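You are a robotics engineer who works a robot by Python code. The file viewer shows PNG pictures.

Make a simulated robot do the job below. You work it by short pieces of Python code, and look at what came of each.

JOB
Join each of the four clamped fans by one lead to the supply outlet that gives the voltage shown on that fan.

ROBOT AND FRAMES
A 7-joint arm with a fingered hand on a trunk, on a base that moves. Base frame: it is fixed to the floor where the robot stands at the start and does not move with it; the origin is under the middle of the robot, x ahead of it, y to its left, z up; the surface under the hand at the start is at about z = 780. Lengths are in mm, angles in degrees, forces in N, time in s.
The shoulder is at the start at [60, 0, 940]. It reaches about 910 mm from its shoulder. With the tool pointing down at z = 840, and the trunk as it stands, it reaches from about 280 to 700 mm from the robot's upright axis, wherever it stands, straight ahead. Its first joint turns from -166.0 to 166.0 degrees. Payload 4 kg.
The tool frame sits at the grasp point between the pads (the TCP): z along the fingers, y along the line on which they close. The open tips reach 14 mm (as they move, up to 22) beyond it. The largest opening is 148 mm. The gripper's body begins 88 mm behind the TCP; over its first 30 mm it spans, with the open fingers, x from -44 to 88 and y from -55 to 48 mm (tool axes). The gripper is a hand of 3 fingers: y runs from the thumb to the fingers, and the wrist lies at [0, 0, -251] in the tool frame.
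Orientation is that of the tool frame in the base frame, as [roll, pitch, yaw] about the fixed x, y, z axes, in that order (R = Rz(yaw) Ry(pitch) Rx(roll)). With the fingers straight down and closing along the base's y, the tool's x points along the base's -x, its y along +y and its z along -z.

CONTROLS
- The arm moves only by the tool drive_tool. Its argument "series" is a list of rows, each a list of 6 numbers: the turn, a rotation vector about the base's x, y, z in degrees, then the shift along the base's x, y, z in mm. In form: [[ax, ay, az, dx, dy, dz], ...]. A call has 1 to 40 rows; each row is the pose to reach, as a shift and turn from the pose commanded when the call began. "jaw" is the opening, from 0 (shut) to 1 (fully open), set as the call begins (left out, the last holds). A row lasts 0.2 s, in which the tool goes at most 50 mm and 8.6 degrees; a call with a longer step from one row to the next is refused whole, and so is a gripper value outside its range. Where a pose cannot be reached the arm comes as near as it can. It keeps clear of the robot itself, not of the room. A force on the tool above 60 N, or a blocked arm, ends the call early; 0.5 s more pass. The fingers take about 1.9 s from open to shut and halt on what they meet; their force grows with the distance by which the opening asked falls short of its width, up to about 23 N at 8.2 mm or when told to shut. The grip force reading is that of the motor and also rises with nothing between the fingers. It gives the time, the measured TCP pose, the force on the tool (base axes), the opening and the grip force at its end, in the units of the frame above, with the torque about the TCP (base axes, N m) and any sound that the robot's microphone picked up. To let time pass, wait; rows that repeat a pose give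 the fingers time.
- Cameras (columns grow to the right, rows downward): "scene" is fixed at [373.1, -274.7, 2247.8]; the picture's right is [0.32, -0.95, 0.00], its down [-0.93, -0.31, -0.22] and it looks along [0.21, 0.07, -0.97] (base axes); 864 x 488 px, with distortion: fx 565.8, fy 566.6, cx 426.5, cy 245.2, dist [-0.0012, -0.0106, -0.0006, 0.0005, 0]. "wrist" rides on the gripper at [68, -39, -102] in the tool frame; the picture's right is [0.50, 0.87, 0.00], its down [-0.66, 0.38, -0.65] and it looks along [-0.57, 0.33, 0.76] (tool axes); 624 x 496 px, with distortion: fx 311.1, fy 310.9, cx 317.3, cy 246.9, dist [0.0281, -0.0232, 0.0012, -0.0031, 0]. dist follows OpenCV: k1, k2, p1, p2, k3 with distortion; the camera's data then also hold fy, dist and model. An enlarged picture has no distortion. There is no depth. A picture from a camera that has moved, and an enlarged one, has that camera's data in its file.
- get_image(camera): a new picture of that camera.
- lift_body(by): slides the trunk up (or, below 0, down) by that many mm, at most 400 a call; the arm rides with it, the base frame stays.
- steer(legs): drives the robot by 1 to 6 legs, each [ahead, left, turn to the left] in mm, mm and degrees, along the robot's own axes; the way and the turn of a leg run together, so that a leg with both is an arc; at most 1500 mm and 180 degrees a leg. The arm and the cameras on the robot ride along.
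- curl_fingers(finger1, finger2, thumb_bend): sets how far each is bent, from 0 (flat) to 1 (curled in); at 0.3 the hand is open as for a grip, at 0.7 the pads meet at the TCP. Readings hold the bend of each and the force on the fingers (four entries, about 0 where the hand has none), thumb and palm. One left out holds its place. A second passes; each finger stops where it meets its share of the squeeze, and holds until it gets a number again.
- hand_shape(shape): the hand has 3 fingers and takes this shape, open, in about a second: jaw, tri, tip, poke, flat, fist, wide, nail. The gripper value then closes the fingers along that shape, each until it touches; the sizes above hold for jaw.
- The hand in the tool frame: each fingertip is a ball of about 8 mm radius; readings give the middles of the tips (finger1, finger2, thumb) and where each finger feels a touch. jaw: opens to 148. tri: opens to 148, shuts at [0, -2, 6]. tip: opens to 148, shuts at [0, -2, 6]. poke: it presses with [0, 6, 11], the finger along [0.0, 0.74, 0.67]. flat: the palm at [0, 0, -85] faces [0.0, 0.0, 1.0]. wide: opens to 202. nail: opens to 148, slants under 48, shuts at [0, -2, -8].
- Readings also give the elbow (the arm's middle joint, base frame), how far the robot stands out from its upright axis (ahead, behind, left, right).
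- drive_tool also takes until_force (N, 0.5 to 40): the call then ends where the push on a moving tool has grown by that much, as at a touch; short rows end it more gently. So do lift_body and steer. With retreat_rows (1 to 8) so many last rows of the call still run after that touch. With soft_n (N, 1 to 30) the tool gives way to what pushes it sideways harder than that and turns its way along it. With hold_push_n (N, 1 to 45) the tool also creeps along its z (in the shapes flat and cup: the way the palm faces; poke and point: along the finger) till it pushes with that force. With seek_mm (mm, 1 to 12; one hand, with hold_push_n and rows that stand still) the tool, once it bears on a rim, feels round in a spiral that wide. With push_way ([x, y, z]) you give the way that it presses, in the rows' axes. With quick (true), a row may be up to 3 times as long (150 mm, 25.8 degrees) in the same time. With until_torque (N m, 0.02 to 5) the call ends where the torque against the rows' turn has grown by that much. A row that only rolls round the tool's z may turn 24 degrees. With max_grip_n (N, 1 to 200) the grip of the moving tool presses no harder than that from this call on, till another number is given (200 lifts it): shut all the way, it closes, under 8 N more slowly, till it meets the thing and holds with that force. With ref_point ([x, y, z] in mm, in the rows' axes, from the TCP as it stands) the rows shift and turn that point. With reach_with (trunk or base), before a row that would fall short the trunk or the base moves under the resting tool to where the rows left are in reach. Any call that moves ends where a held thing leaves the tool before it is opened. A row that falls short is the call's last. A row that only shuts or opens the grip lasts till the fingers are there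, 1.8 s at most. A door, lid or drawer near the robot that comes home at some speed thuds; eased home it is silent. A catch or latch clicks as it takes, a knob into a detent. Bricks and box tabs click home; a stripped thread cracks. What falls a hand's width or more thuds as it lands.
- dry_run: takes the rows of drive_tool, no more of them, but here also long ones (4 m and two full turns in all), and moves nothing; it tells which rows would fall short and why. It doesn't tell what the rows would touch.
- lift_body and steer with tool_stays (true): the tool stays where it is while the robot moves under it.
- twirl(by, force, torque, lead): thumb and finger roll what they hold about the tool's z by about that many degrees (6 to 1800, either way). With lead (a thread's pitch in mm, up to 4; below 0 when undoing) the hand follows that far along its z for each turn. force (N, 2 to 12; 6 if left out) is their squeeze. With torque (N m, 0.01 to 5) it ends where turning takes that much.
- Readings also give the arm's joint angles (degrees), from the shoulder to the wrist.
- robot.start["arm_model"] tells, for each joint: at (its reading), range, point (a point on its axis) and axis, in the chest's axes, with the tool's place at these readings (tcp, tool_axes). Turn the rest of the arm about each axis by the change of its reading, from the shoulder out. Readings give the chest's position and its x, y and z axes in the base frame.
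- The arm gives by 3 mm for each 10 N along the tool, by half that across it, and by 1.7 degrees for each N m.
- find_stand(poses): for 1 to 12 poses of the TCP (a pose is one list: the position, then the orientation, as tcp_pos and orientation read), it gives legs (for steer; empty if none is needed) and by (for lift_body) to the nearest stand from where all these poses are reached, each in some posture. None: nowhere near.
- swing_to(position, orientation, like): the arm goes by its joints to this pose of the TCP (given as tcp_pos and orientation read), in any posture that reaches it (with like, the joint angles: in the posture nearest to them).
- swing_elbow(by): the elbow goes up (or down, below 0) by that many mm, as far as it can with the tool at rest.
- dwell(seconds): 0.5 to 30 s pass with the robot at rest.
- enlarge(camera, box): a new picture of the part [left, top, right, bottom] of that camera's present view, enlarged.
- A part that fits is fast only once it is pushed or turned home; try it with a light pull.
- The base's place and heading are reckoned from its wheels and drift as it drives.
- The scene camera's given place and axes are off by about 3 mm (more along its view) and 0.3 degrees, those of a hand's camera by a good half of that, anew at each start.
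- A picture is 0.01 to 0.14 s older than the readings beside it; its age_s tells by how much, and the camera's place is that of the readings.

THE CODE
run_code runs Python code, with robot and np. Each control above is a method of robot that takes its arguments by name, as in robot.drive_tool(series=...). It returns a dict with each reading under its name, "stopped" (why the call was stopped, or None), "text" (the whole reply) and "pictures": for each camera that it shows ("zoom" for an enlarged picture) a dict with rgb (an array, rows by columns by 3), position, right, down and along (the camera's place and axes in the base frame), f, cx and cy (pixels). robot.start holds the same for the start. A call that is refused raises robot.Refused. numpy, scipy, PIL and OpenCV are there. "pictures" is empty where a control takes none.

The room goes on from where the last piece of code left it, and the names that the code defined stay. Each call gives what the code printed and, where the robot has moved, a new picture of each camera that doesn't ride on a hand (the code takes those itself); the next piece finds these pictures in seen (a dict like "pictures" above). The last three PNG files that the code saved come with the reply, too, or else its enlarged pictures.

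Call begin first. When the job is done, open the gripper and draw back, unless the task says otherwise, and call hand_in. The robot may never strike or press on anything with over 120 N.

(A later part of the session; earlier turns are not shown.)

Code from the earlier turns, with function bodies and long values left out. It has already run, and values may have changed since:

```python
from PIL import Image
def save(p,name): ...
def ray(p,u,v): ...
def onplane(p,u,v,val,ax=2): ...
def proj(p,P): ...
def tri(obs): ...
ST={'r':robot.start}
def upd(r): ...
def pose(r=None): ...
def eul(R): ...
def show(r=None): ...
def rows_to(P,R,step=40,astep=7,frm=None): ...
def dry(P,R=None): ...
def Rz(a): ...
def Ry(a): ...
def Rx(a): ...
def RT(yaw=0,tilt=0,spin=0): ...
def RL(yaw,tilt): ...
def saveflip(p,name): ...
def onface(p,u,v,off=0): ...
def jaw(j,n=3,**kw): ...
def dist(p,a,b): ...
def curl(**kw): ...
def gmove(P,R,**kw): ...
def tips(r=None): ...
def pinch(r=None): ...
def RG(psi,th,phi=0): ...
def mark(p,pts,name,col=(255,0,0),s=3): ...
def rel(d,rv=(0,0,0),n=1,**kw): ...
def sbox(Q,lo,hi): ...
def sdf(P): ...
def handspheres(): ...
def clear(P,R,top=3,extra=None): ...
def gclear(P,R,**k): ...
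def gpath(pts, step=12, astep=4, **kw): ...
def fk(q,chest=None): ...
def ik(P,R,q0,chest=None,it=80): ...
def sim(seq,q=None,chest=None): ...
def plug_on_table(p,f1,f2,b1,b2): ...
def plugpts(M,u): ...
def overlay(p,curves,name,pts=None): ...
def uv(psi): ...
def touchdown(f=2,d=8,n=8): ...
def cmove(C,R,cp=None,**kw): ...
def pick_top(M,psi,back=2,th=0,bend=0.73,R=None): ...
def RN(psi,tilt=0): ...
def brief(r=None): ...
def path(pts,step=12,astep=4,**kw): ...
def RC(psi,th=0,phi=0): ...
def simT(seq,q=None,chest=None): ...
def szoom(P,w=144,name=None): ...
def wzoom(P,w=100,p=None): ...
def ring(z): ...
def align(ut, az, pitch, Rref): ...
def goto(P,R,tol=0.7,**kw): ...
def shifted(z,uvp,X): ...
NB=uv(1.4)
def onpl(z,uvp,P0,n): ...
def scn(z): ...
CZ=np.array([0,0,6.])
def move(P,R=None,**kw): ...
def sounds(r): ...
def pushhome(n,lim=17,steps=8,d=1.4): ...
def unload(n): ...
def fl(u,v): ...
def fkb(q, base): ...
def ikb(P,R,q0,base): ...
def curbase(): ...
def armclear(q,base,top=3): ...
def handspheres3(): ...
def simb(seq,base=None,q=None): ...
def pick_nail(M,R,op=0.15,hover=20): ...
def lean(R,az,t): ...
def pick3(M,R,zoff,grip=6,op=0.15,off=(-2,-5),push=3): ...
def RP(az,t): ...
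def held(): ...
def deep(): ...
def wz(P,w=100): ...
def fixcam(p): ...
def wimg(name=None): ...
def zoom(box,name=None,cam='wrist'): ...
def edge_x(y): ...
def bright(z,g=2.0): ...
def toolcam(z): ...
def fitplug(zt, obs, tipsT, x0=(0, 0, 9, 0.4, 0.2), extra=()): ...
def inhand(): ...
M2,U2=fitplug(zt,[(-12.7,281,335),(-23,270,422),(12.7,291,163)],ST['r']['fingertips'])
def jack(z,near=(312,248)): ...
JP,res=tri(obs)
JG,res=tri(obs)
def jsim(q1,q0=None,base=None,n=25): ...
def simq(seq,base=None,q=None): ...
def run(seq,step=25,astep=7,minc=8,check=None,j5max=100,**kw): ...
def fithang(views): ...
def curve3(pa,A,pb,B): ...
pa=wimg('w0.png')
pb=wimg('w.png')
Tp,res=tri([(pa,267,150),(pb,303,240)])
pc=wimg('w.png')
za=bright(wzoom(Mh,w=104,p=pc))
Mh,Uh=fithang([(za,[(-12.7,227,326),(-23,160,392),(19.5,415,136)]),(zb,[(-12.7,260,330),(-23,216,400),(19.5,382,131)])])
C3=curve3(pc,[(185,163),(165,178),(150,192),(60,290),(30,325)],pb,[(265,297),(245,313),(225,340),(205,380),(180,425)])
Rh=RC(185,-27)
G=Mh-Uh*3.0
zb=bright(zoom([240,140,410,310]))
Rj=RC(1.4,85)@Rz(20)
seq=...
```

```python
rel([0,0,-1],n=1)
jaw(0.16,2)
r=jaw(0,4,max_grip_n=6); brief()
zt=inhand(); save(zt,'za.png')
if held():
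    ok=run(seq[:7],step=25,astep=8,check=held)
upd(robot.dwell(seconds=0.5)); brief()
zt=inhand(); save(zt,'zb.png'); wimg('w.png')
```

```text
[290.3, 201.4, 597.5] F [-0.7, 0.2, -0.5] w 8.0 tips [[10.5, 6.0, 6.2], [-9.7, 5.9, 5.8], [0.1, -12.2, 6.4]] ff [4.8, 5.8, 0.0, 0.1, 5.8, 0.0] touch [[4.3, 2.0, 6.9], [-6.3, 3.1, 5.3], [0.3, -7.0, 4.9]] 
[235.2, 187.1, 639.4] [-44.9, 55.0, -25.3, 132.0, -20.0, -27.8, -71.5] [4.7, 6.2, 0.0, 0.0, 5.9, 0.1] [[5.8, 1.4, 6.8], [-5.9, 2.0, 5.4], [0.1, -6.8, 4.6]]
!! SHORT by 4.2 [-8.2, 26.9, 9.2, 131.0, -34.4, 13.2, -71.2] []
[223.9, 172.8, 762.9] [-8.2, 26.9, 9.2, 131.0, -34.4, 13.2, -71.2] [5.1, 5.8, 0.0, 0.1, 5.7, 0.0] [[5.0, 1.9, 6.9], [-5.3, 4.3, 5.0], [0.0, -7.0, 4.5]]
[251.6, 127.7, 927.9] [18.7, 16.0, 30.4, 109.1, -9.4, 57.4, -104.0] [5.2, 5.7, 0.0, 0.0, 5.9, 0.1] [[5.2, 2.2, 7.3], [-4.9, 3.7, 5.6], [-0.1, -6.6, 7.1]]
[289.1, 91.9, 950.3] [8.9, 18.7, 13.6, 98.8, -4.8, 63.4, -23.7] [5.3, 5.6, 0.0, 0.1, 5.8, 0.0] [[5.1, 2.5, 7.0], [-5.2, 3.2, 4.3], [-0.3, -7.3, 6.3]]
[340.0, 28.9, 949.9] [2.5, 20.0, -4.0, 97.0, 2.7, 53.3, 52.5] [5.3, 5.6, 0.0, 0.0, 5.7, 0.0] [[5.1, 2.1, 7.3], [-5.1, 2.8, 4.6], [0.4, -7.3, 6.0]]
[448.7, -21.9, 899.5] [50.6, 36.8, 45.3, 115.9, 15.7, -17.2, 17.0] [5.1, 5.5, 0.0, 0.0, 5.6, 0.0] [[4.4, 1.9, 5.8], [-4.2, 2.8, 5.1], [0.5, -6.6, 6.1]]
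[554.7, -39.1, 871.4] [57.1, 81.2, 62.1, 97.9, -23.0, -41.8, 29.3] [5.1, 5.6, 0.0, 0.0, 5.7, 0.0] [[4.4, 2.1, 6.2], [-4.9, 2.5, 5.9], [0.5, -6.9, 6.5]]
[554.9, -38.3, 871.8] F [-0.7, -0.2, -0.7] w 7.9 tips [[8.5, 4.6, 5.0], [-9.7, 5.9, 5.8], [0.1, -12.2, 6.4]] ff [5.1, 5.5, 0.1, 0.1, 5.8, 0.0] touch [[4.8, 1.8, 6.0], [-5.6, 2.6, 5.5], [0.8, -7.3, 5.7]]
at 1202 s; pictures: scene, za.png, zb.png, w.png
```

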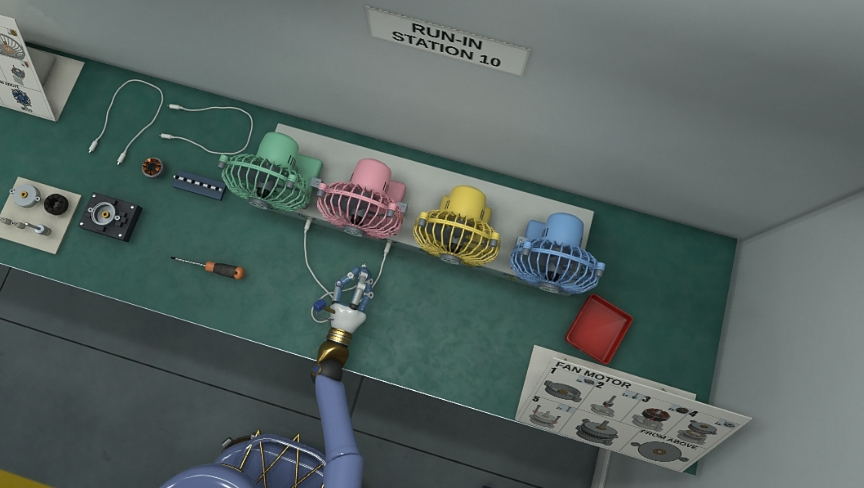

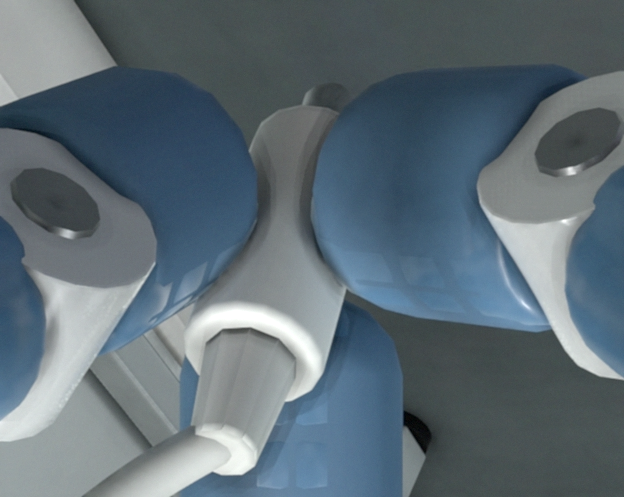

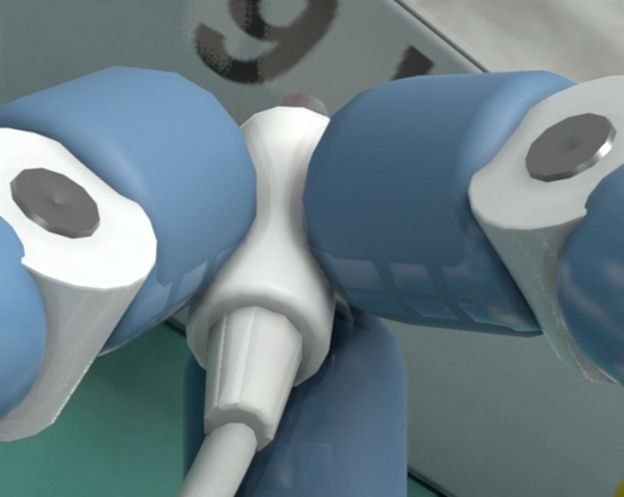

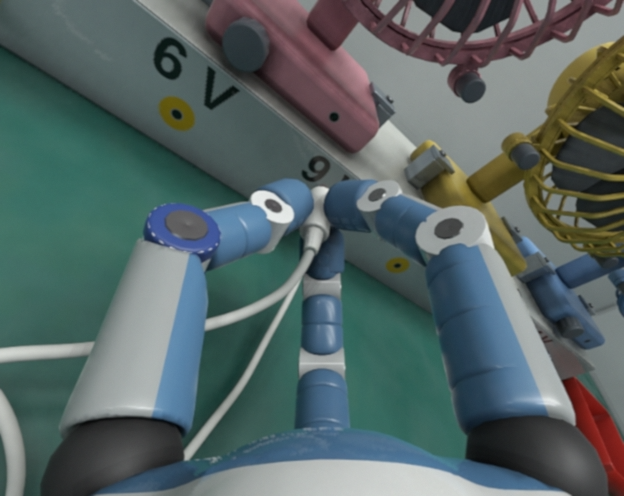

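```python
MT,UT=fitplug(zt,[(-12.7,260,330),(-23,239,428),(19.5,304,114)],ST['r']['fingertips'])
overlay(zt,plugpts(MT,UT),'za.png')
TP=MT+UT*22.3
OD=np.array([3.4,9.6,0])
Ri=align(UT,1.4,-1,RC(1.4,85)@Rz(25)); print(np.round(Ri[:,2],3).tolist())
for d in(12,0,-10,-15): print(clear(JP-NB*d-Ri@TP-OD,Ri))
Hh=JP.copy()
cmove(Hh-NB*40,Ri,cp=TP,step=10,astep=3,until_force=5); brief()
cmove(Hh-NB*11,Ri,cp=TP,step=5,astep=3,until_force=4); upd(robot.dwell(seconds=0.5)); brief(); print(ST['r']['joint angles'])
def view2(name='zb.png'):
    global zt
    z=bright(zoom([265,145,385,265])); 
    return z
zt=inhand(); p_,R_=pose(); overlay(zt,plugpts(MT,UT),'zb.png',pts=[R_.T@(Hh-p_)]); wimg('w.png')
```

```text
M [ 0.2 -0.2 12.3] u [0.15, 0.07, 0.99] tilt 9.4 az 26.0 cost 4.2 tip [ 3.5  1.4 34.3]
[0.987, 0.082, -0.136]
[(30, 'cage', 'f30'), (34, 'supply', 'f150'), (38, 'fanbase', 'f30')]
[(22, 'cage', 'f30'), (22, 'supply', 'f150'), (26, 'fanbase', 'f30')]
[(12, 'supply', 'f150'), (15, 'cage', 'f30'), (16, 'fanbase', 'f30')]
[(7, 'supply', 'f150'), (11, 'cage', 'f30'), (11, 'fanbase', 'f30')]
[602.4, -39.2, 872.8] F [-0.1, 0.2, -0.5] w 7.9 tips [[8.5, 4.6, 5.0], [-9.7, 5.9, 5.8], [0.1, -12.2, 6.4]] ff [5.0, 5.4, 0.1, 0.1, 5.7, 0.1] touch [[4.5, 1.8, 6.2], [-4.8, 2.9, 5.0], [-0.1, -6.8, 6.2]] 
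[630.7, -43.4, 871.8] F [0.1, 0.2, -0.4] w 7.9 tips [[8.5, 4.6, 5.0], [-9.7, 5.9, 5.8], [0.1, -12.2, 6.4]] ff [5.0, 5.5, 0.0, 0.0, 5.8, 0.0] touch [[4.0, 2.2, 6.1], [-5.2, 2.6, 6.0], [0.4, -6.6, 5.5]] 
[48.7, 84.6, 65.3, 76.3, -23.2, -23.4, 35.2]
at 1206 s; pictures: scene, za.png, zb.png, w.png
```

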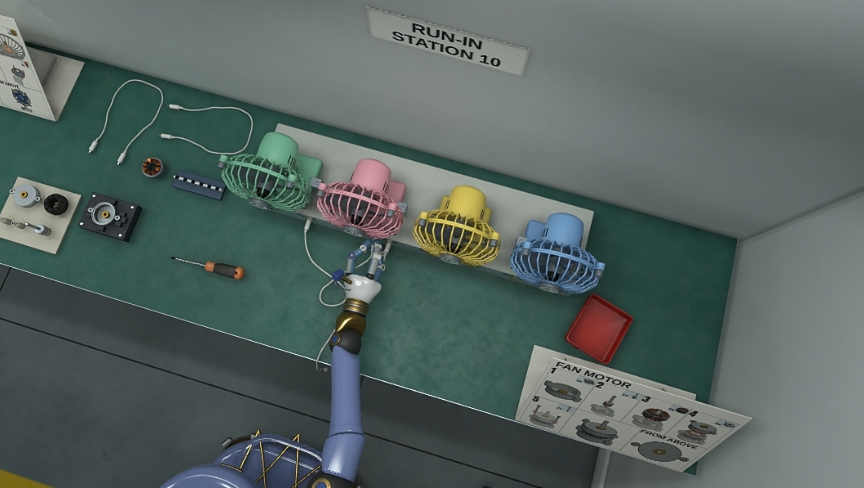

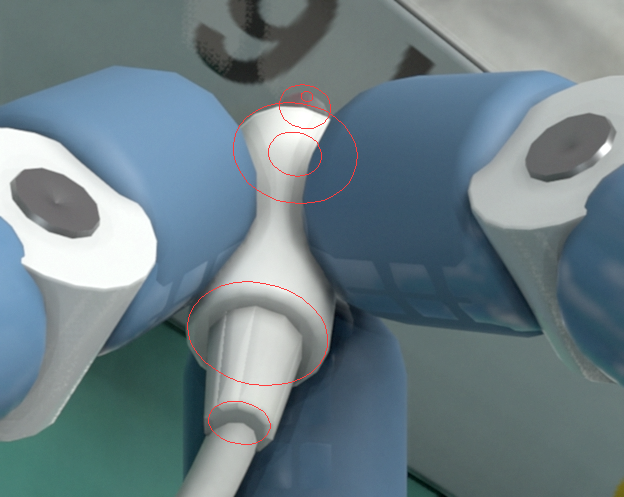

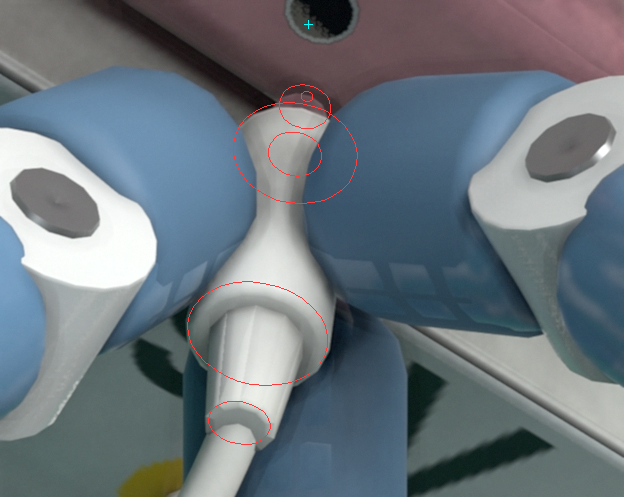

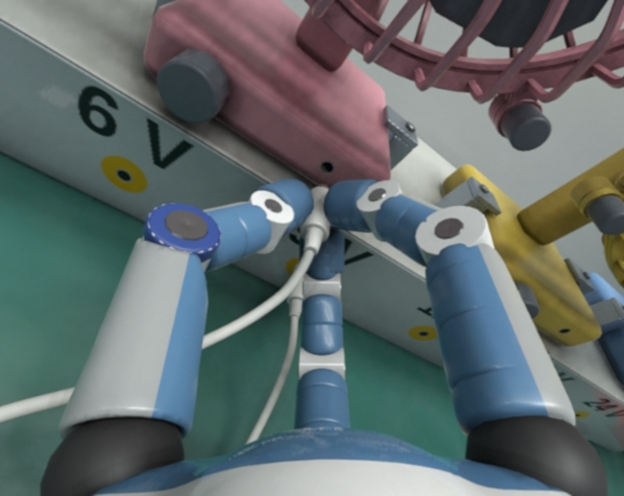

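```python
def servo(uvh,stop):
    p_,R_=pose(); nT=R_.T@NB
    HT=onpl(zt,uvh,R_.T@(Hh-p_),nT); d=R_@(HT-TP); print('hole-tip',d)
    return d-NB*stop
d=servo((321,8),3.5)
rel(d,n=4,until_force=3); upd(robot.dwell(seconds=0.5)); brief()
zt=inhand(); p_,R_=pose(); overlay(zt,plugpts(MT,UT),'zb.png',pts=[R_.T@(Hh-p_)]); print(jack(zt,(310,70)))
```

```text
hole-tip [10.3  2.3  3.3]
[637.3, -41.0, 875.5] F [-0.2, 0.2, -0.3] w 7.9 tips [[8.5, 4.6, 5.0], [-9.7, 5.9, 5.8], [0.1, -12.2, 6.4]] ff [5.0, 5.4, 0.0, 0.0, 5.8, 0.1] touch [[4.3, 1.6, 6.5], [-5.4, 3.1, 6.0], [-0.1, -7.0, 5.7]] 
((319.4216003417969, 84.05750274658203), (44.591670989990234, 63.499088287353516), 112.9036865234375)
at 1208 s; pictures: scene, zb.png
```

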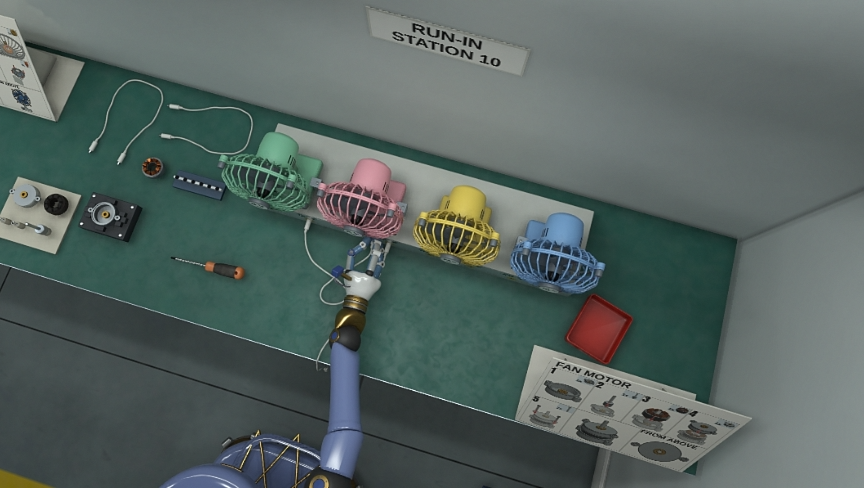

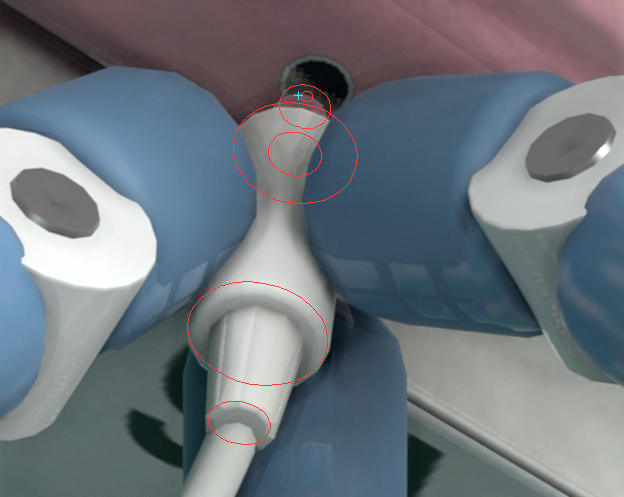

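```python
TP=onpl(zt,(305,104),TP,UT); print(TP)
d=servo((317,86),0); lat=d-NB*(d@NB)
rel(lat,n=1)
r=rel(NB*(d@NB+6.5),n=8,until_force=3.5); brief()
upd(robot.dwell(seconds=0.5)); print(ST['r']['mean force'],pose()[0]+pose()[1]@TP)
zt=inhand(); overlay(zt,plugpts(MT,UT),'zb.png')
```

```text
[ 2.6  1.7 34.4]
hole-tip [ 3.7 -0.7  0.3]
[646.4, -41.2, 875.6] F [-1.4, -0.7, -1.5] w 8.0 tips [[8.5, 4.6, 5.0], [-9.0, 6.0, 5.6], [0.1, -12.2, 6.4]] ff [5.1, 6.8, 0.0, 0.0, 5.9, 0.0] touch [[3.8, 2.1, 6.1], [-4.8, 2.9, 5.6], [-0.3, -6.7, 5.4]] 
[-1.77, -0.24, -0.14] [680.8 -39.9 873.6]
at 1211 s; pictures: scene, zb.png
```

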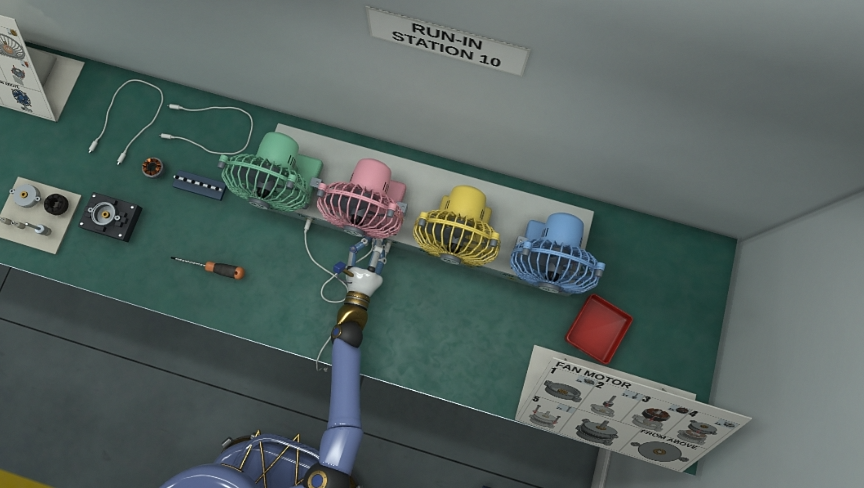

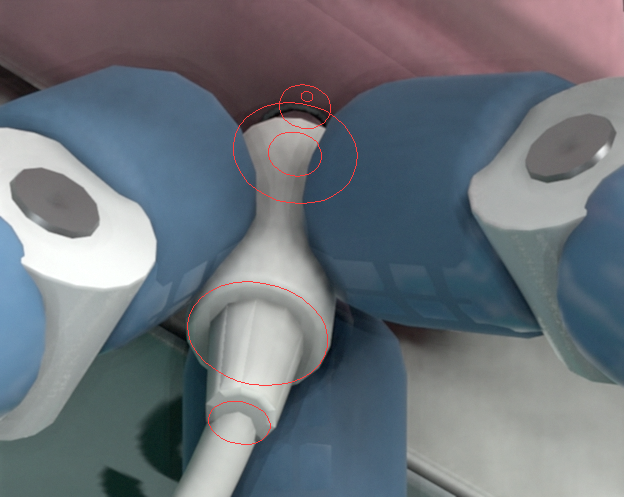

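```python
def axisfix(obs):
    global M2,U2
    M2,U2=fitplug(zt,obs,ST['r']['fingertips'])
    p_,R_=pose(); u=R_@U2; print('axis az %.1f pitch down %.1f'%(np.degrees(np.arctan2(u[1],u[0])),-np.degrees(np.arcsin(u[2]))),'tip',p_+R_@(M2+U2*22.3),'hole',Hh)
    overlay(zt,plugpts(M2,U2),'za.png')
    return (u-NB*(u@NB))*22
d=axisfix([(-12.7,260,325),(-23,241,412),(12.7,289,169)]); print(d)
```

```text
M [-0.2 -0.3 12.1] u [0.06, 0.1, 0.99] tilt 6.5 az 60.5 cost 2.4 tip [ 1.1  1.9 34.3]
axis az -0.5 pitch down 4.4 tip [680.5 -40.2 872.1] hole [675.4 -39.4 871.6]
[ 0.  -0.7 -1.7]
at 1211 s; pictures: za.png
```

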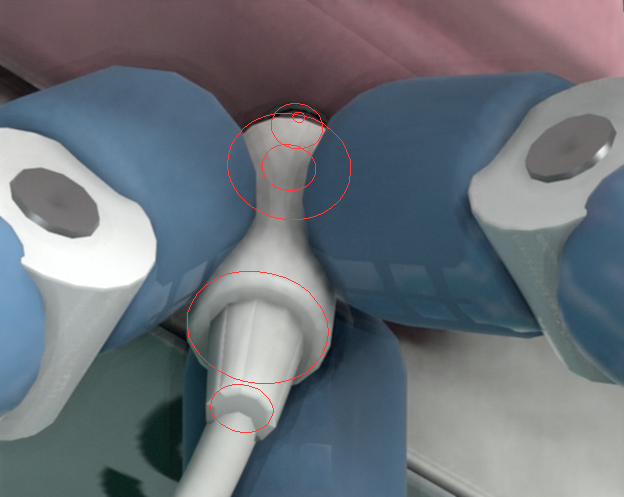

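```python
rel(d,n=2,until_force=4)
jaw(0,2,max_grip_n=10); jaw(0,2,max_grip_n=14); brief()
def home(lim=17,steps=12,d=1.4):
    snap=False
    for i in range(steps):
        r=upd(robot.drive_tool(series=[list(map(float,np.r_[0,0,0,NB*k*d])) for k in (0.5,1,1,1)]))
        s=sounds(r); print(r['tcp_pos'],r.get('mean force'),r['finger forces'],s,r['stopped'])
        f=-np.dot(r.get('mean force') or r['wrist_force'],NB)
        if any('snap' in x for x in s): snap=True
        if f>lim or r['stopped'] or (snap and f>12.5): break
    return snap
sn=home(); print(sn)
zt=inhand(); save(zt,'za.png'); wimg('w.png')
```

```text
[647.1, -41.3, 875.1] F [-0.3, -0.1, 0.5] w 8.0 tips [[8.2, 4.7, 4.9], [-9.2, 7.0, 5.1], [0.1, -12.2, 6.4]] ff [10.4, 10.6, 0.0, 0.0, 10.7, 0.1] touch [[4.1, 1.7, 5.4], [-4.8, 3.3, 4.6], [-0.2, -7.8, 5.4]] 
[648.5, -42.9, 874.0] [-2.39, -0.73, 0.02] [12.3, 12.7, 0.1, 0.0, 13.1, 0.0] [] None
[648.8, -42.4, 874.1] [-3.65, 0.0, 0.36] [13.0, 12.9, 0.0, 0.1, 13.4, 0.0] [] None
[649.4, -42.7, 874.7] [-5.63, 0.47, 0.07] [13.1, 13.5, 0.0, 0.2, 13.9, 0.0] [] None
[651.1, -42.0, 874.9] [-6.95, 0.33, 0.4] [13.4, 14.1, 0.0, 0.1, 15.5, 0.0] [] None
[651.6, -42.2, 874.9] [-8.25, -0.01, 0.16] [13.4, 14.4, 0.0, 0.0, 16.2, 0.0] [] None
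[652.0, -43.7, 874.5] [-10.38, 0.06, -0.01] [13.7, 14.9, 0.1, 0.1, 16.6, 0.1] [] None
[655.3, -41.1, 874.3] [-8.41, -0.15, 0.2] [13.8, 14.9, 0.1, 0.0, 16.1, 0.1] ['heard: snap'] None
[655.3, -42.2, 875.2] [-9.06, -0.64, 0.43] [14.1, 15.0, 0.0, 0.0, 16.1, 0.1] [] None
[655.5, -42.3, 875.2] [-11.11, -0.51, 0.3] [14.2, 15.3, 0.0, 0.1, 16.3, 0.0] [] None
[657.5, -42.9, 873.8] [-15.1, 0.03, -1.89] [13.5, 16.0, 0.0, 0.1, 17.3, 0.0] [] None
True
at 1222 s; pictures: scene, za.png, w.png
```

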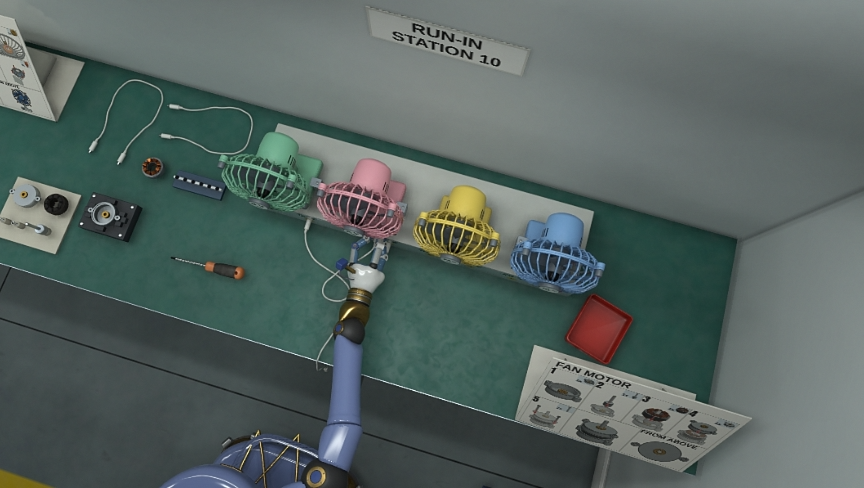

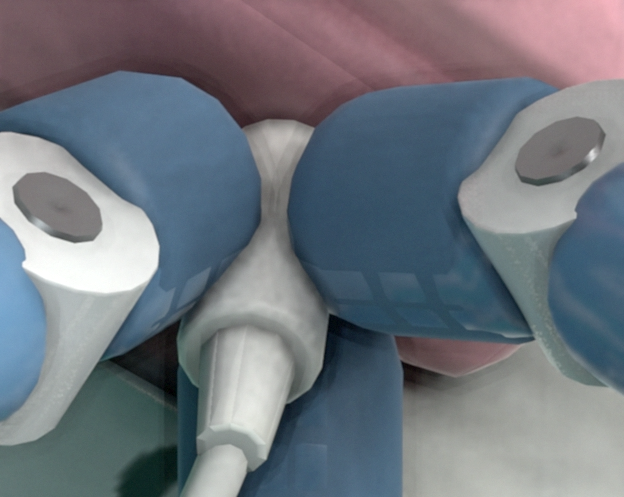

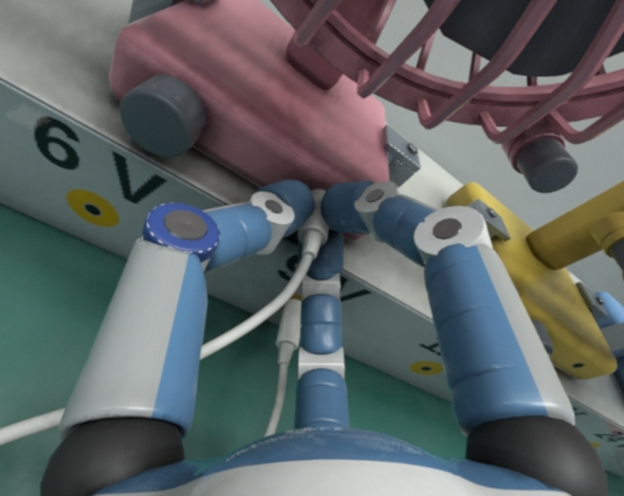

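```python
def letgo():
    unload(NB)
    jaw(0.16,3,max_grip_n=200); brief()
    rel(-NB*35,n=5,until_force=4); brief()
    rel(-NB*40+[0,0,8],n=5,until_force=4); brief()
letgo()
jaw(0.28,2)
wimg('w0.png')
seq=[((450,-20,920),RC(1.4,55)),((340,20,950),RC(0,10)),((270,30,930),RC(90,0)),((200,30,850),RC(180,-3)),((190,30,740),RC(180,-18))]
print('\n'.join(simq(seq)[4]))
```

```text
unloaded [-1.64, -0.31, -2.25]
[655.4, -40.8, 877.3] F [-0.8, 1.7, 6.8] w 24.0 tips [[17.2, 9.4, 5.1], [-15.3, 9.8, 3.2], [-0.3, -20.0, 6.7]] ff [0.0, 5.8, 0.1, 0.0, 0.1, 0.0] touch [None, [-22.0, 7.0, 10.2], None] 
[621.1, -42.9, 875.3] F [0.5, -0.7, 0.1] w 23.2 tips [[17.2, 9.4, 5.1], [-18.0, 10.2, 5.9], [-0.3, -20.0, 6.7]] ff [0.0, 0.0, 0.0, 0.0, 0.1, 0.1] touch None 
[580.1, -44.0, 883.4] F [0.0, -1.2, 0.0] w 23.2 tips [[17.2, 9.4, 5.1], [-18.0, 10.2, 5.9], [-0.3, -20.0, 6.7]] ff [0.1, 0.0, 0.1, 0.1, 0.0, 0.0] touch None 
[450. -20. 920.] q [ 49.7  32.4  43.8 115.2  13.9 -13.5  22.1] err 0.0 (65, 'cage', 'f30') (120, 'table', 'fore')
[340.  20. 950.] q [ 1.7 19.7 -6.7 96.4  4.4 54.2 50.1] err 0.0 (130, 'table', 'f150') (273, 'table', 'fore')
[270.  30. 930.] q [ 12.9  16.4   8.1 104.3  -2.6  59.5 -33.6] err 0.0 (153, 'table', 'f150') (301, 'table', 'chest')
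[200.  30. 850.] q [  27.    12.8   21.2  127.4   -7.    37.8 -120.7] err 0.0 (119, 'table', 'f150') (301, 'table', 'chest')
[190.  30. 740.] q [  10.5   25.2    0.9  144.5  -18.8   -7.8 -110.5] err 0.0 (101, 'table', 'f150') (247, 'table', 'fore')
at 1231 s; pictures: scene, w0.png
```

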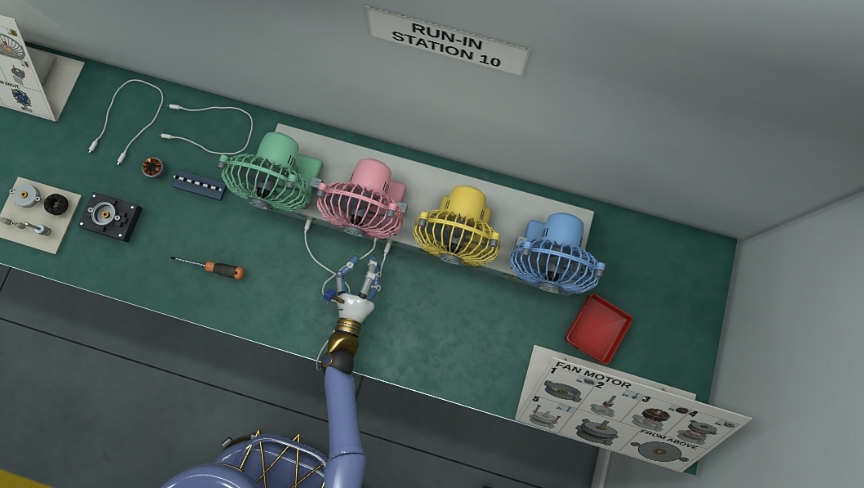

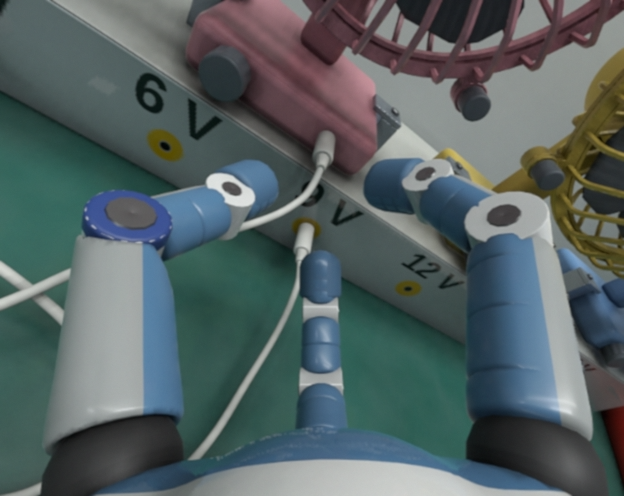

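```python
ok=run(seq[:4]+[((200,20,740),RC(180,-16))],step=25,astep=8)
upd(robot.dwell(seconds=0.5)); p1=wimg('w0.png')
Rh=RC(180,-30); Mh=np.array([300,10,585.])
if ok: run([(Mh+[-75,35,45],Rh)],step=15); upd(robot.dwell(seconds=0.5)); pc=wimg('w.png')
```

```text
[451.5, -19.6, 919.7] [49.1, 32.3, 43.3, 115.3, 13.4, -14.1, 22.8] [0.0, 0.1, 0.0, 0.0, 0.1, 0.0] 
[338.1, 20.5, 948.2] [3.2, 19.4, -5.2, 97.0, 4.2, 53.9, 50.1] [0.0, 0.0, 0.0, 0.0, 0.0, 0.0] 
[269.7, 28.6, 929.9] [14.1, 16.1, 9.1, 104.7, -2.8, 59.1, -33.9] [0.0, 0.0, 0.0, 0.1, 0.0, 0.0] 
[202.0, 31.5, 850.9] [27.3, 12.8, 22.0, 127.4, -7.8, 37.8, -120.0] [0.0, 0.0, 0.0, 0.1, 0.1, 0.0] 
[199.5, 18.7, 740.6] [17.9, 26.2, 6.9, 140.5, -19.7, -2.1, -112.3] [0.0, 0.0, 0.0, 0.1, 0.0, 0.0] 
[225.2, 46.1, 627.7] [3.0, 54.3, -3.2, 139.5, -6.3, -44.2, -118.0] [0.1, 0.0, 0.0, 0.0, 0.1, 0.1]
at 1244 s; pictures: scene, w0.png, w.png
```

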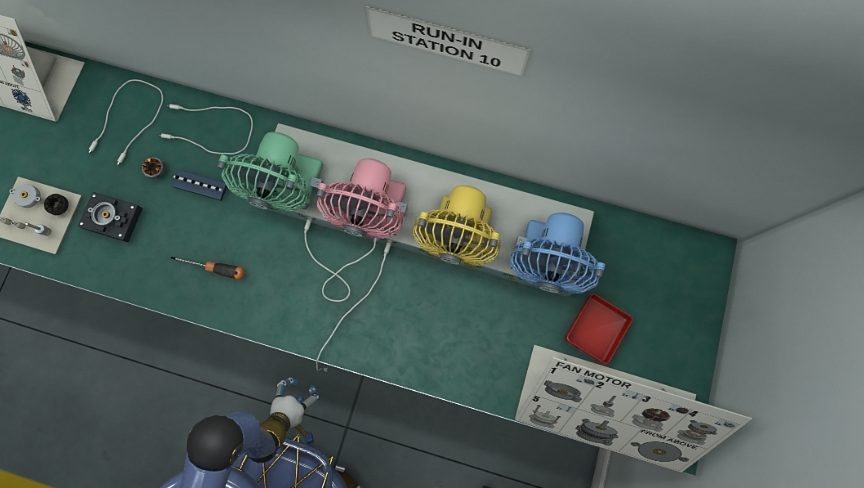

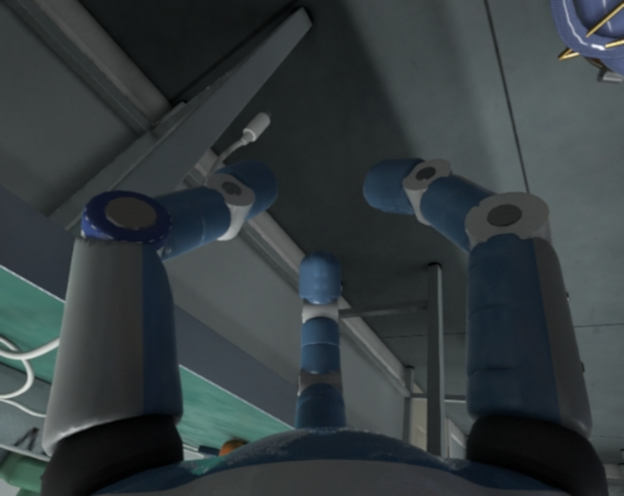

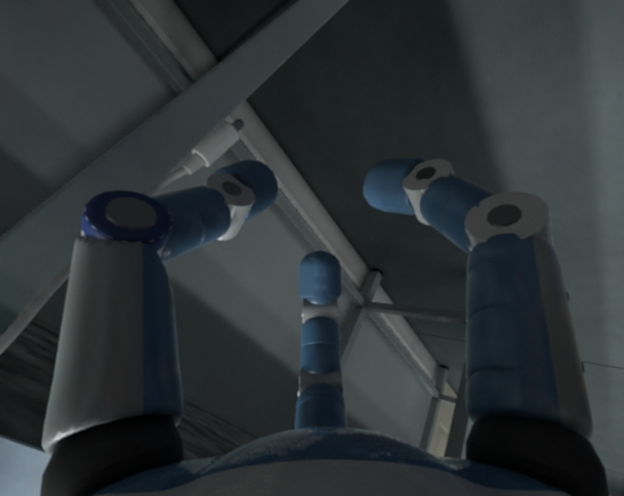

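```python
Mh,res=tri([(p1,257,127),(pc,215,144)]); print(Mh,res)
za=bright(wzoom(Mh,w=104,p=pc)); save(za,'za.png')
run([(Mh+[-45,-12,5],Rh)],step=12); upd(robot.dwell(seconds=0.5)); pb=wimg('w.png'); zb=bright(wzoom(Mh,w=124,p=pb)); save(zb,'zb.png')
```

```text
[299.1  10.8 593.9] [0.1, 0.1]
[255.2, -2.5, 600.2] [10.6, 59.4, -4.8, 129.8, -16.5, -39.9, -116.3] [0.0, 0.0, 0.0, 0.0, 0.1, 0.0]
at 1247 s; pictures: scene, za.png, w.png, zb.png
```

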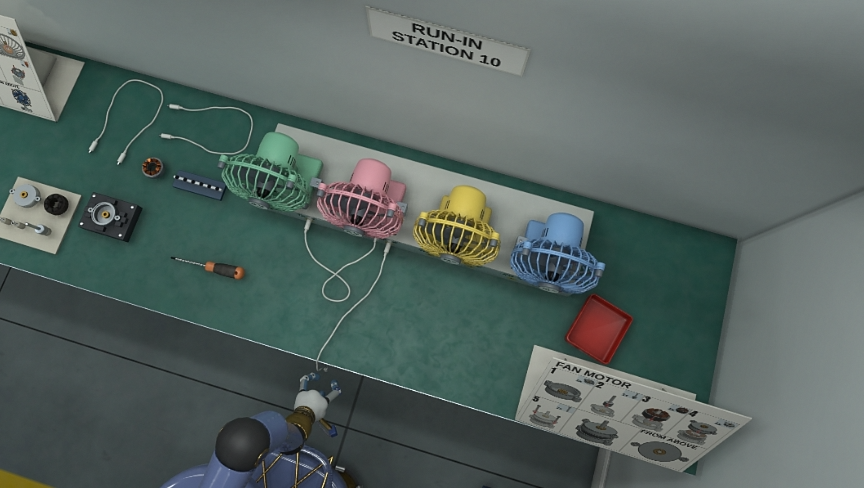

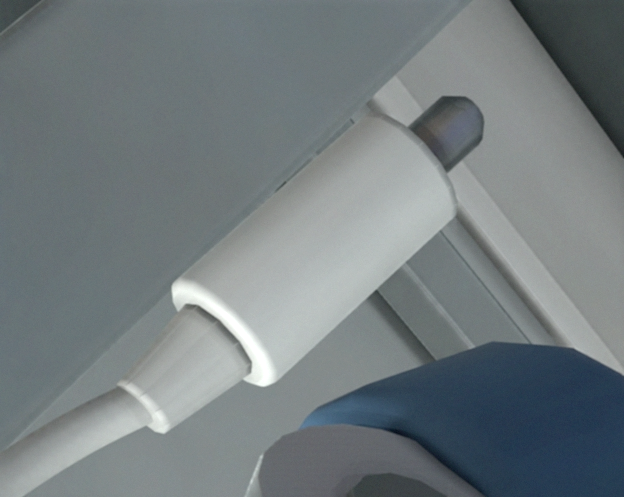

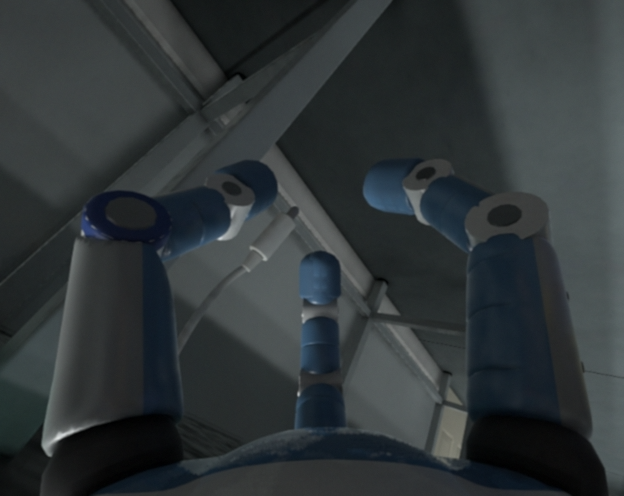

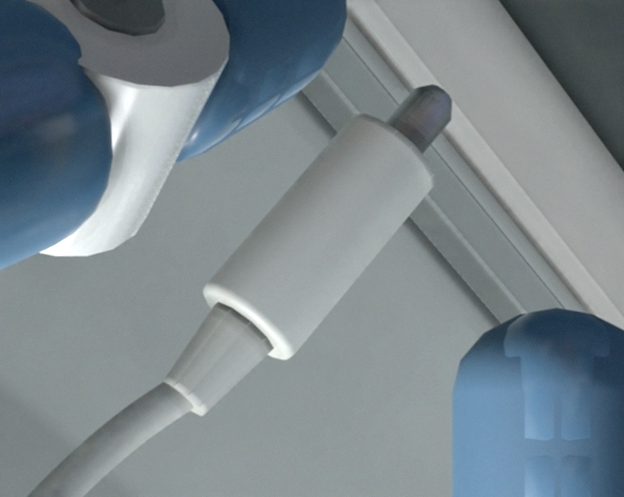

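```python
Mh,Uh=fithang([(za,[(-12.7,220,334),(-23,141,407),(19.5,455,125)]),(zb,[(-12.7,246,324),(-23,185,398),(19.5,428,108)])])
C3=curve3(pc,[(180,172),(165,182),(60,283),(30,315),(5,345)],pb,[(243,270),(225,283),(210,300),(195,322),(180,348)]); print(C3-Mh)
C3=curve3(pc,[(180,172),(165,182),(60,283),(30,315),(5,345)],p1,[(243,143),(228,152),(215,168),(160,230),(100,300),(55,345)]); print(C3-Mh)
```

```text
M [300.7  11.7 591.7] u [-0.21, -0.0, -0.98] cost 14.6
[[  4.2  -1.9  26.9]
 [  8.4  -2.7  35.3]
 [  4.   -4.   85.2]
 [-26.9 -14.7  92.6]
 [-58.3 -25.6  96.2]]
[[ 31.1   3.2  14.1]
 [ -9.8  -5.9  43. ]
 [ 46.3   4.1  99.6]
 [ 65.3   8.6 119.4]
 [ 86.8  14.4 139.1]]
at 1247 s; pictures: none, as the robot has not moved
```

```python
Rh=RC(180,-26)
G=Mh-Uh*3.0
print(clear(G-Rh@CZ,Rh))
cmove(G-uv(0)*30,Rh,cp=CZ,step=10)
cmove(G,Rh,cp=CZ,step=5); upd(robot.dwell(seconds=1.0)); brief(); print(ST['r']['joint angles'])
print('chuck',pose()[0]+pose()[1]@CZ,G)
zb=bright(zoom([240,140,410,310])); overlay(zb,plugpts(Mh,Uh),'zb.png',pts=[pose()[0]+pose()[1]@CZ]); wimg('w.png')
Rj=RC(1.4,85)@Rz(20)
seq=[((240,10,640),RC(180,-23)),((225,10,760),RC(180,-12)),((250,10,930),RC(180,0)),((290,10,950),RC(90,0)),((340,30,950),RC(0,10)),((440,60,920),RC(1.4,55)),(JG+[-130,-20,10],Rj),(JG+[-40,0,0],Rj)]
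print('\n'.join(simq(seq)[4]))
```

```text
[(30, 'table', 'body'), (363, 'supply', 'body'), (385, 'cage', 'body')]
[297.8, 10.6, 599.7] F [0.3, -0.4, 0.0] w 41.0 tips [[25.6, 14.9, 5.4], [-24.7, 13.4, 5.8], [-0.4, -29.5, 5.9]] ff [0.0, 0.0, 0.0, 0.0, 0.1, 0.1] touch None 
[7.6, 58.1, -3.2, 120.7, -15.3, -25.2, -113.4]
chuck [300.4  10.6 594.3] [301.3  11.7 594.6]
[240.  10. 640.] q [   8.5   48.9   -4.   133.1  -16.5  -25.6 -114. ] err 0.0 (37, 'table', 'body') (113, 'table', 'fore')
[225.  10. 760.] q [  24.7   25.9   15.   132.4  -21.    11.4 -111.5] err 0.0 (60, 'table', 'f150') (166, 'table', 'fore')
[250.  10. 930.] q [  33.4   15.1   28.2  108.1   -8.3   58.8 -121.6] err 0.0 (69, 'table', 'f150') (243, 'table', 'fore')
[290.  10. 950.] q [ 19.6  19.   13.9  97.2  -5.   64.4 -34.1] err 0.0 (159, 'table', 'f150') (301, 'table', 'chest')
[340.  30. 950.] q [ 5.5 19.4 -0.4 96.7  1.4 54.  53.7] err 0.0 (169, 'table', 'f150') (301, 'table', 'chest')
[440.  60. 920.] q [ 20.6  23.8  20.5 119.8   7.7 -17.4  44.3] err 0.0 (126, 'table', 'f150') (258, 'table', 'fore')
[537.1 166.  881.8] q [ 10.9  55.3  27.6 104.9   6.7 -64.2  55. ] err 0.0 (56, 'table', 'f150') (89, 'table', 'fore')
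[627.1 186.  871.8] q [  5.6  65.6  26.5  80.1   8.3 -50.8  51.2] err 0.0 (24, 'cage', 'f30') (76, 'table', 'fore')
at 1253 s; pictures: scene, zb.png, w.png
```

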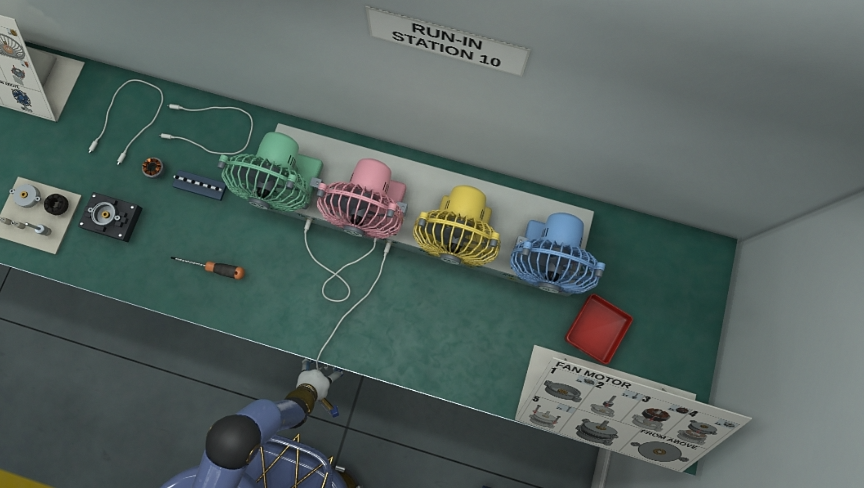

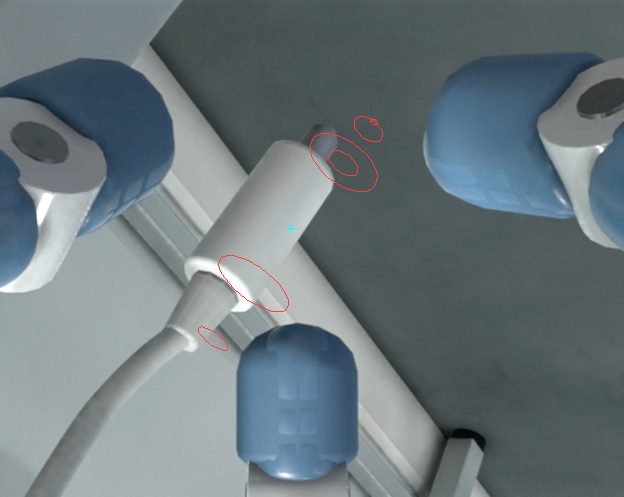

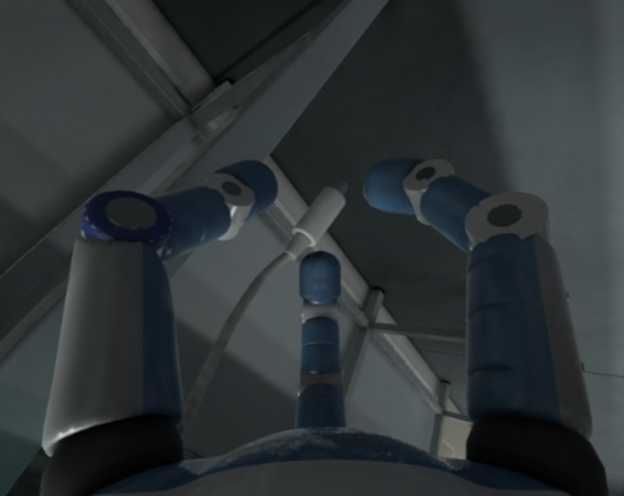

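```python
upd(robot.dwell(seconds=4))
ims=[]
for i in range(4):
    zb=bright(zoom([240,140,410,310])); overlay(zb,plugpts(Mh,Uh),'t.png',pts=[pose()[0]+pose()[1]@CZ]); ims.append(np.array(Image.open('t.png'))[60:400,130:450])
Image.fromarray(np.hstack(ims)).save('m.png')
import os; os.remove('t.png')
```

```text
at 1257 s; pictures: scene, m.png
```

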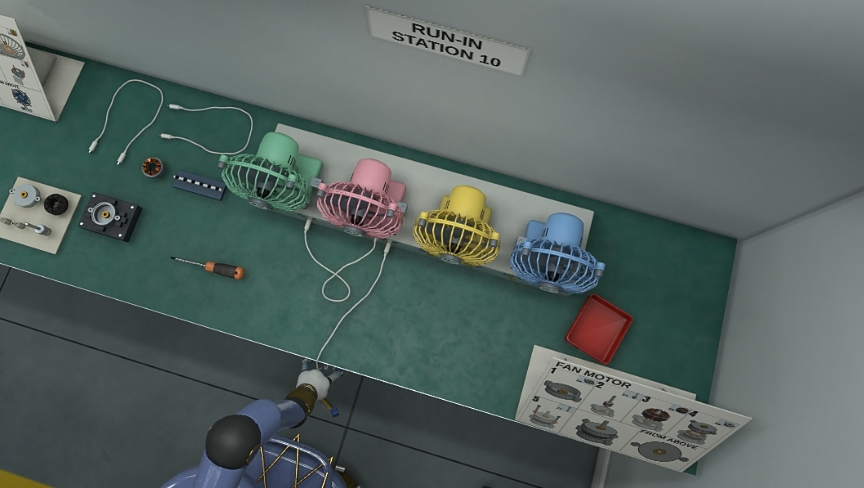

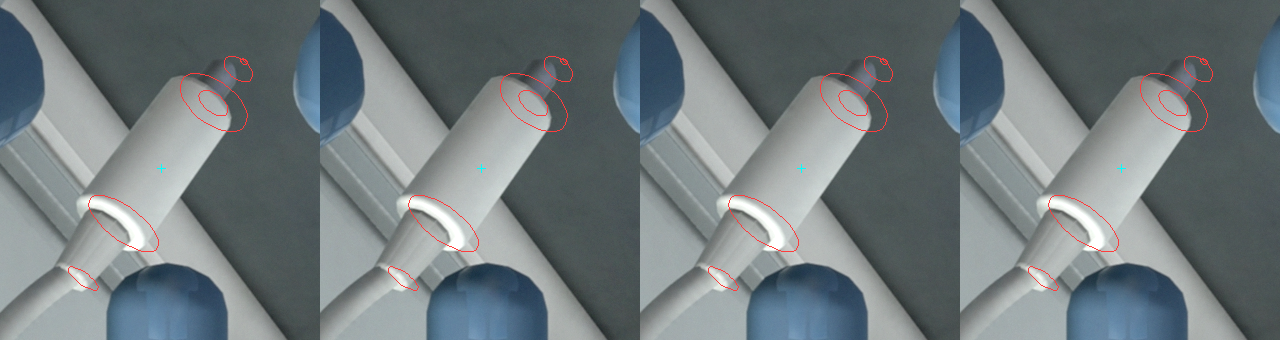

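```python
jaw(0.16,2)
r=jaw(0,4,max_grip_n=5); brief()
zt=inhand(); save(zt,'za.png')
```

```text
[297.8, 10.7, 599.7] F [0.3, 0.5, 0.2] w 7.5 tips [[8.3, 5.4, 5.8], [-11.5, 6.3, 5.6], [0.0, -12.8, 5.8]] ff [3.4, 5.5, 0.1, 0.0, 5.7, 0.0] touch [[2.9, 1.8, 8.0], [-6.3, 1.9, 6.0], [-1.2, -8.5, 6.1]]
at 1260 s; pictures: scene, za.png
```

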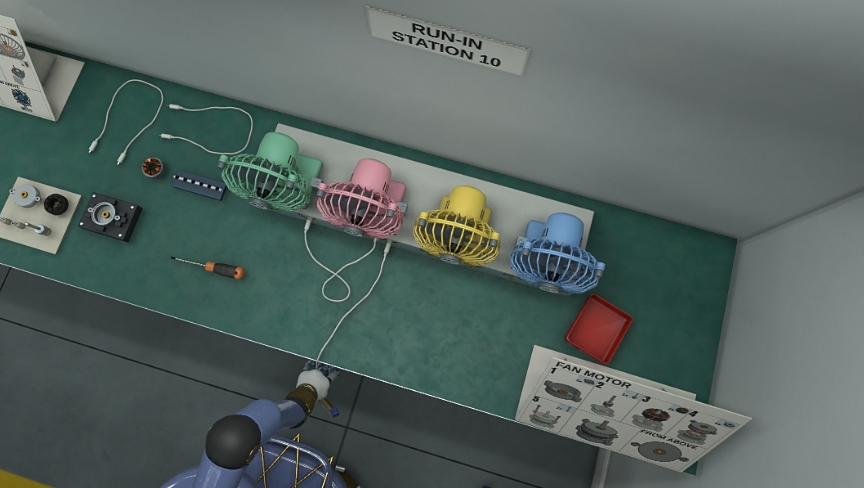

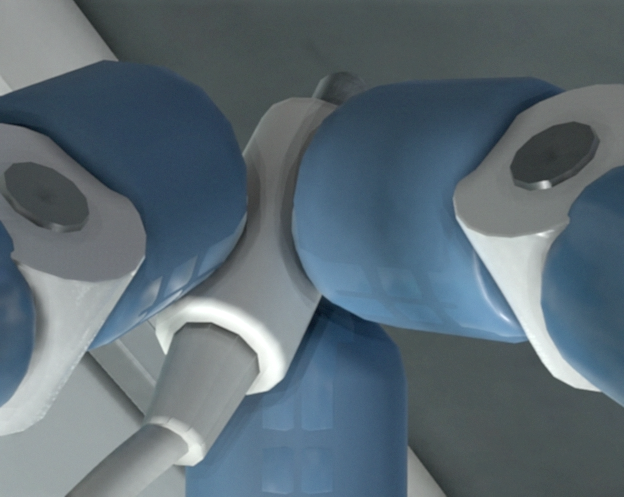

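```python
ok=run(seq[:7],step=25,astep=8,check=held)
upd(robot.dwell(seconds=0.5)); brief()
zt=inhand(); save(zt,'zb.png'); wimg('w.png')
```

```text
[242.1, 9.1, 641.3] [9.3, 48.8, -3.3, 133.0, -15.7, -25.6, -114.9] [3.0, 5.4, 0.1, 0.0, 5.7, 0.0] [[3.0, 2.3, 7.1], [-7.6, 1.8, 6.2], [-1.5, -8.0, 6.0]]
[224.9, 11.9, 760.7] [24.5, 25.7, 14.8, 132.8, -21.2, 11.0, -111.2] [2.5, 5.8, 0.1, 0.0, 6.4, 0.0] [[2.9, 1.0, 9.3], [-6.3, 2.8, 6.2], [-2.2, -7.3, 6.2]]
[246.5, 9.5, 929.9] [33.3, 15.0, 28.0, 108.5, -8.4, 58.6, -121.6] [2.0, 5.9, 0.0, 0.1, 6.2, 0.1] [[2.7, 1.2, 8.4], [-6.4, 1.4, 6.0], [-2.6, -7.6, 6.0]]
[291.1, 9.8, 947.6] [19.0, 19.1, 12.9, 97.4, -4.3, 63.6, -34.9] [1.8, 6.0, 0.0, 0.0, 6.1, 0.0] [[2.4, 1.0, 7.8], [-6.8, 1.9, 6.2], [-1.0, -8.1, 5.6]]
[341.4, 29.4, 950.5] [4.1, 19.7, -2.1, 96.0, 2.2, 54.5, 52.6] [3.5, 5.7, 0.1, 0.1, 5.6, 0.0] [[3.4, 1.7, 7.6], [-6.9, 2.1, 6.2], [-0.7, -8.1, 6.6]]
[440.0, 59.9, 920.1] [23.7, 24.4, 24.2, 119.6, 11.1, -17.3, 39.8] [3.4, 5.5, 0.0, 0.1, 5.4, 0.0] [[2.4, 1.1, 6.4], [-6.4, 1.6, 6.2], [-0.1, -7.7, 6.7]]
[538.1, 165.0, 881.9] [14.2, 57.0, 31.8, 104.9, 5.1, -64.5, 52.0] [4.0, 5.0, 0.0, 0.0, 5.6, 0.1] [[2.4, 1.2, 6.7], [-7.5, 2.0, 6.6], [-0.3, -7.4, 5.9]]
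[538.2, 165.1, 881.4] F [-0.4, 0.4, -1.2] w 6.2 tips [[7.0, 4.4, 5.2], [-9.5, 7.0, 6.9], [0.3, -14.2, 7.2]] ff [2.6, 4.0, 0.0, 0.0, 4.4, 0.0] touch [[2.6, 1.9, 6.8], [-7.2, 2.6, 5.5], [-1.8, -8.4, 5.7]]
at 1275 s; pictures: scene, zb.png, w.png
```

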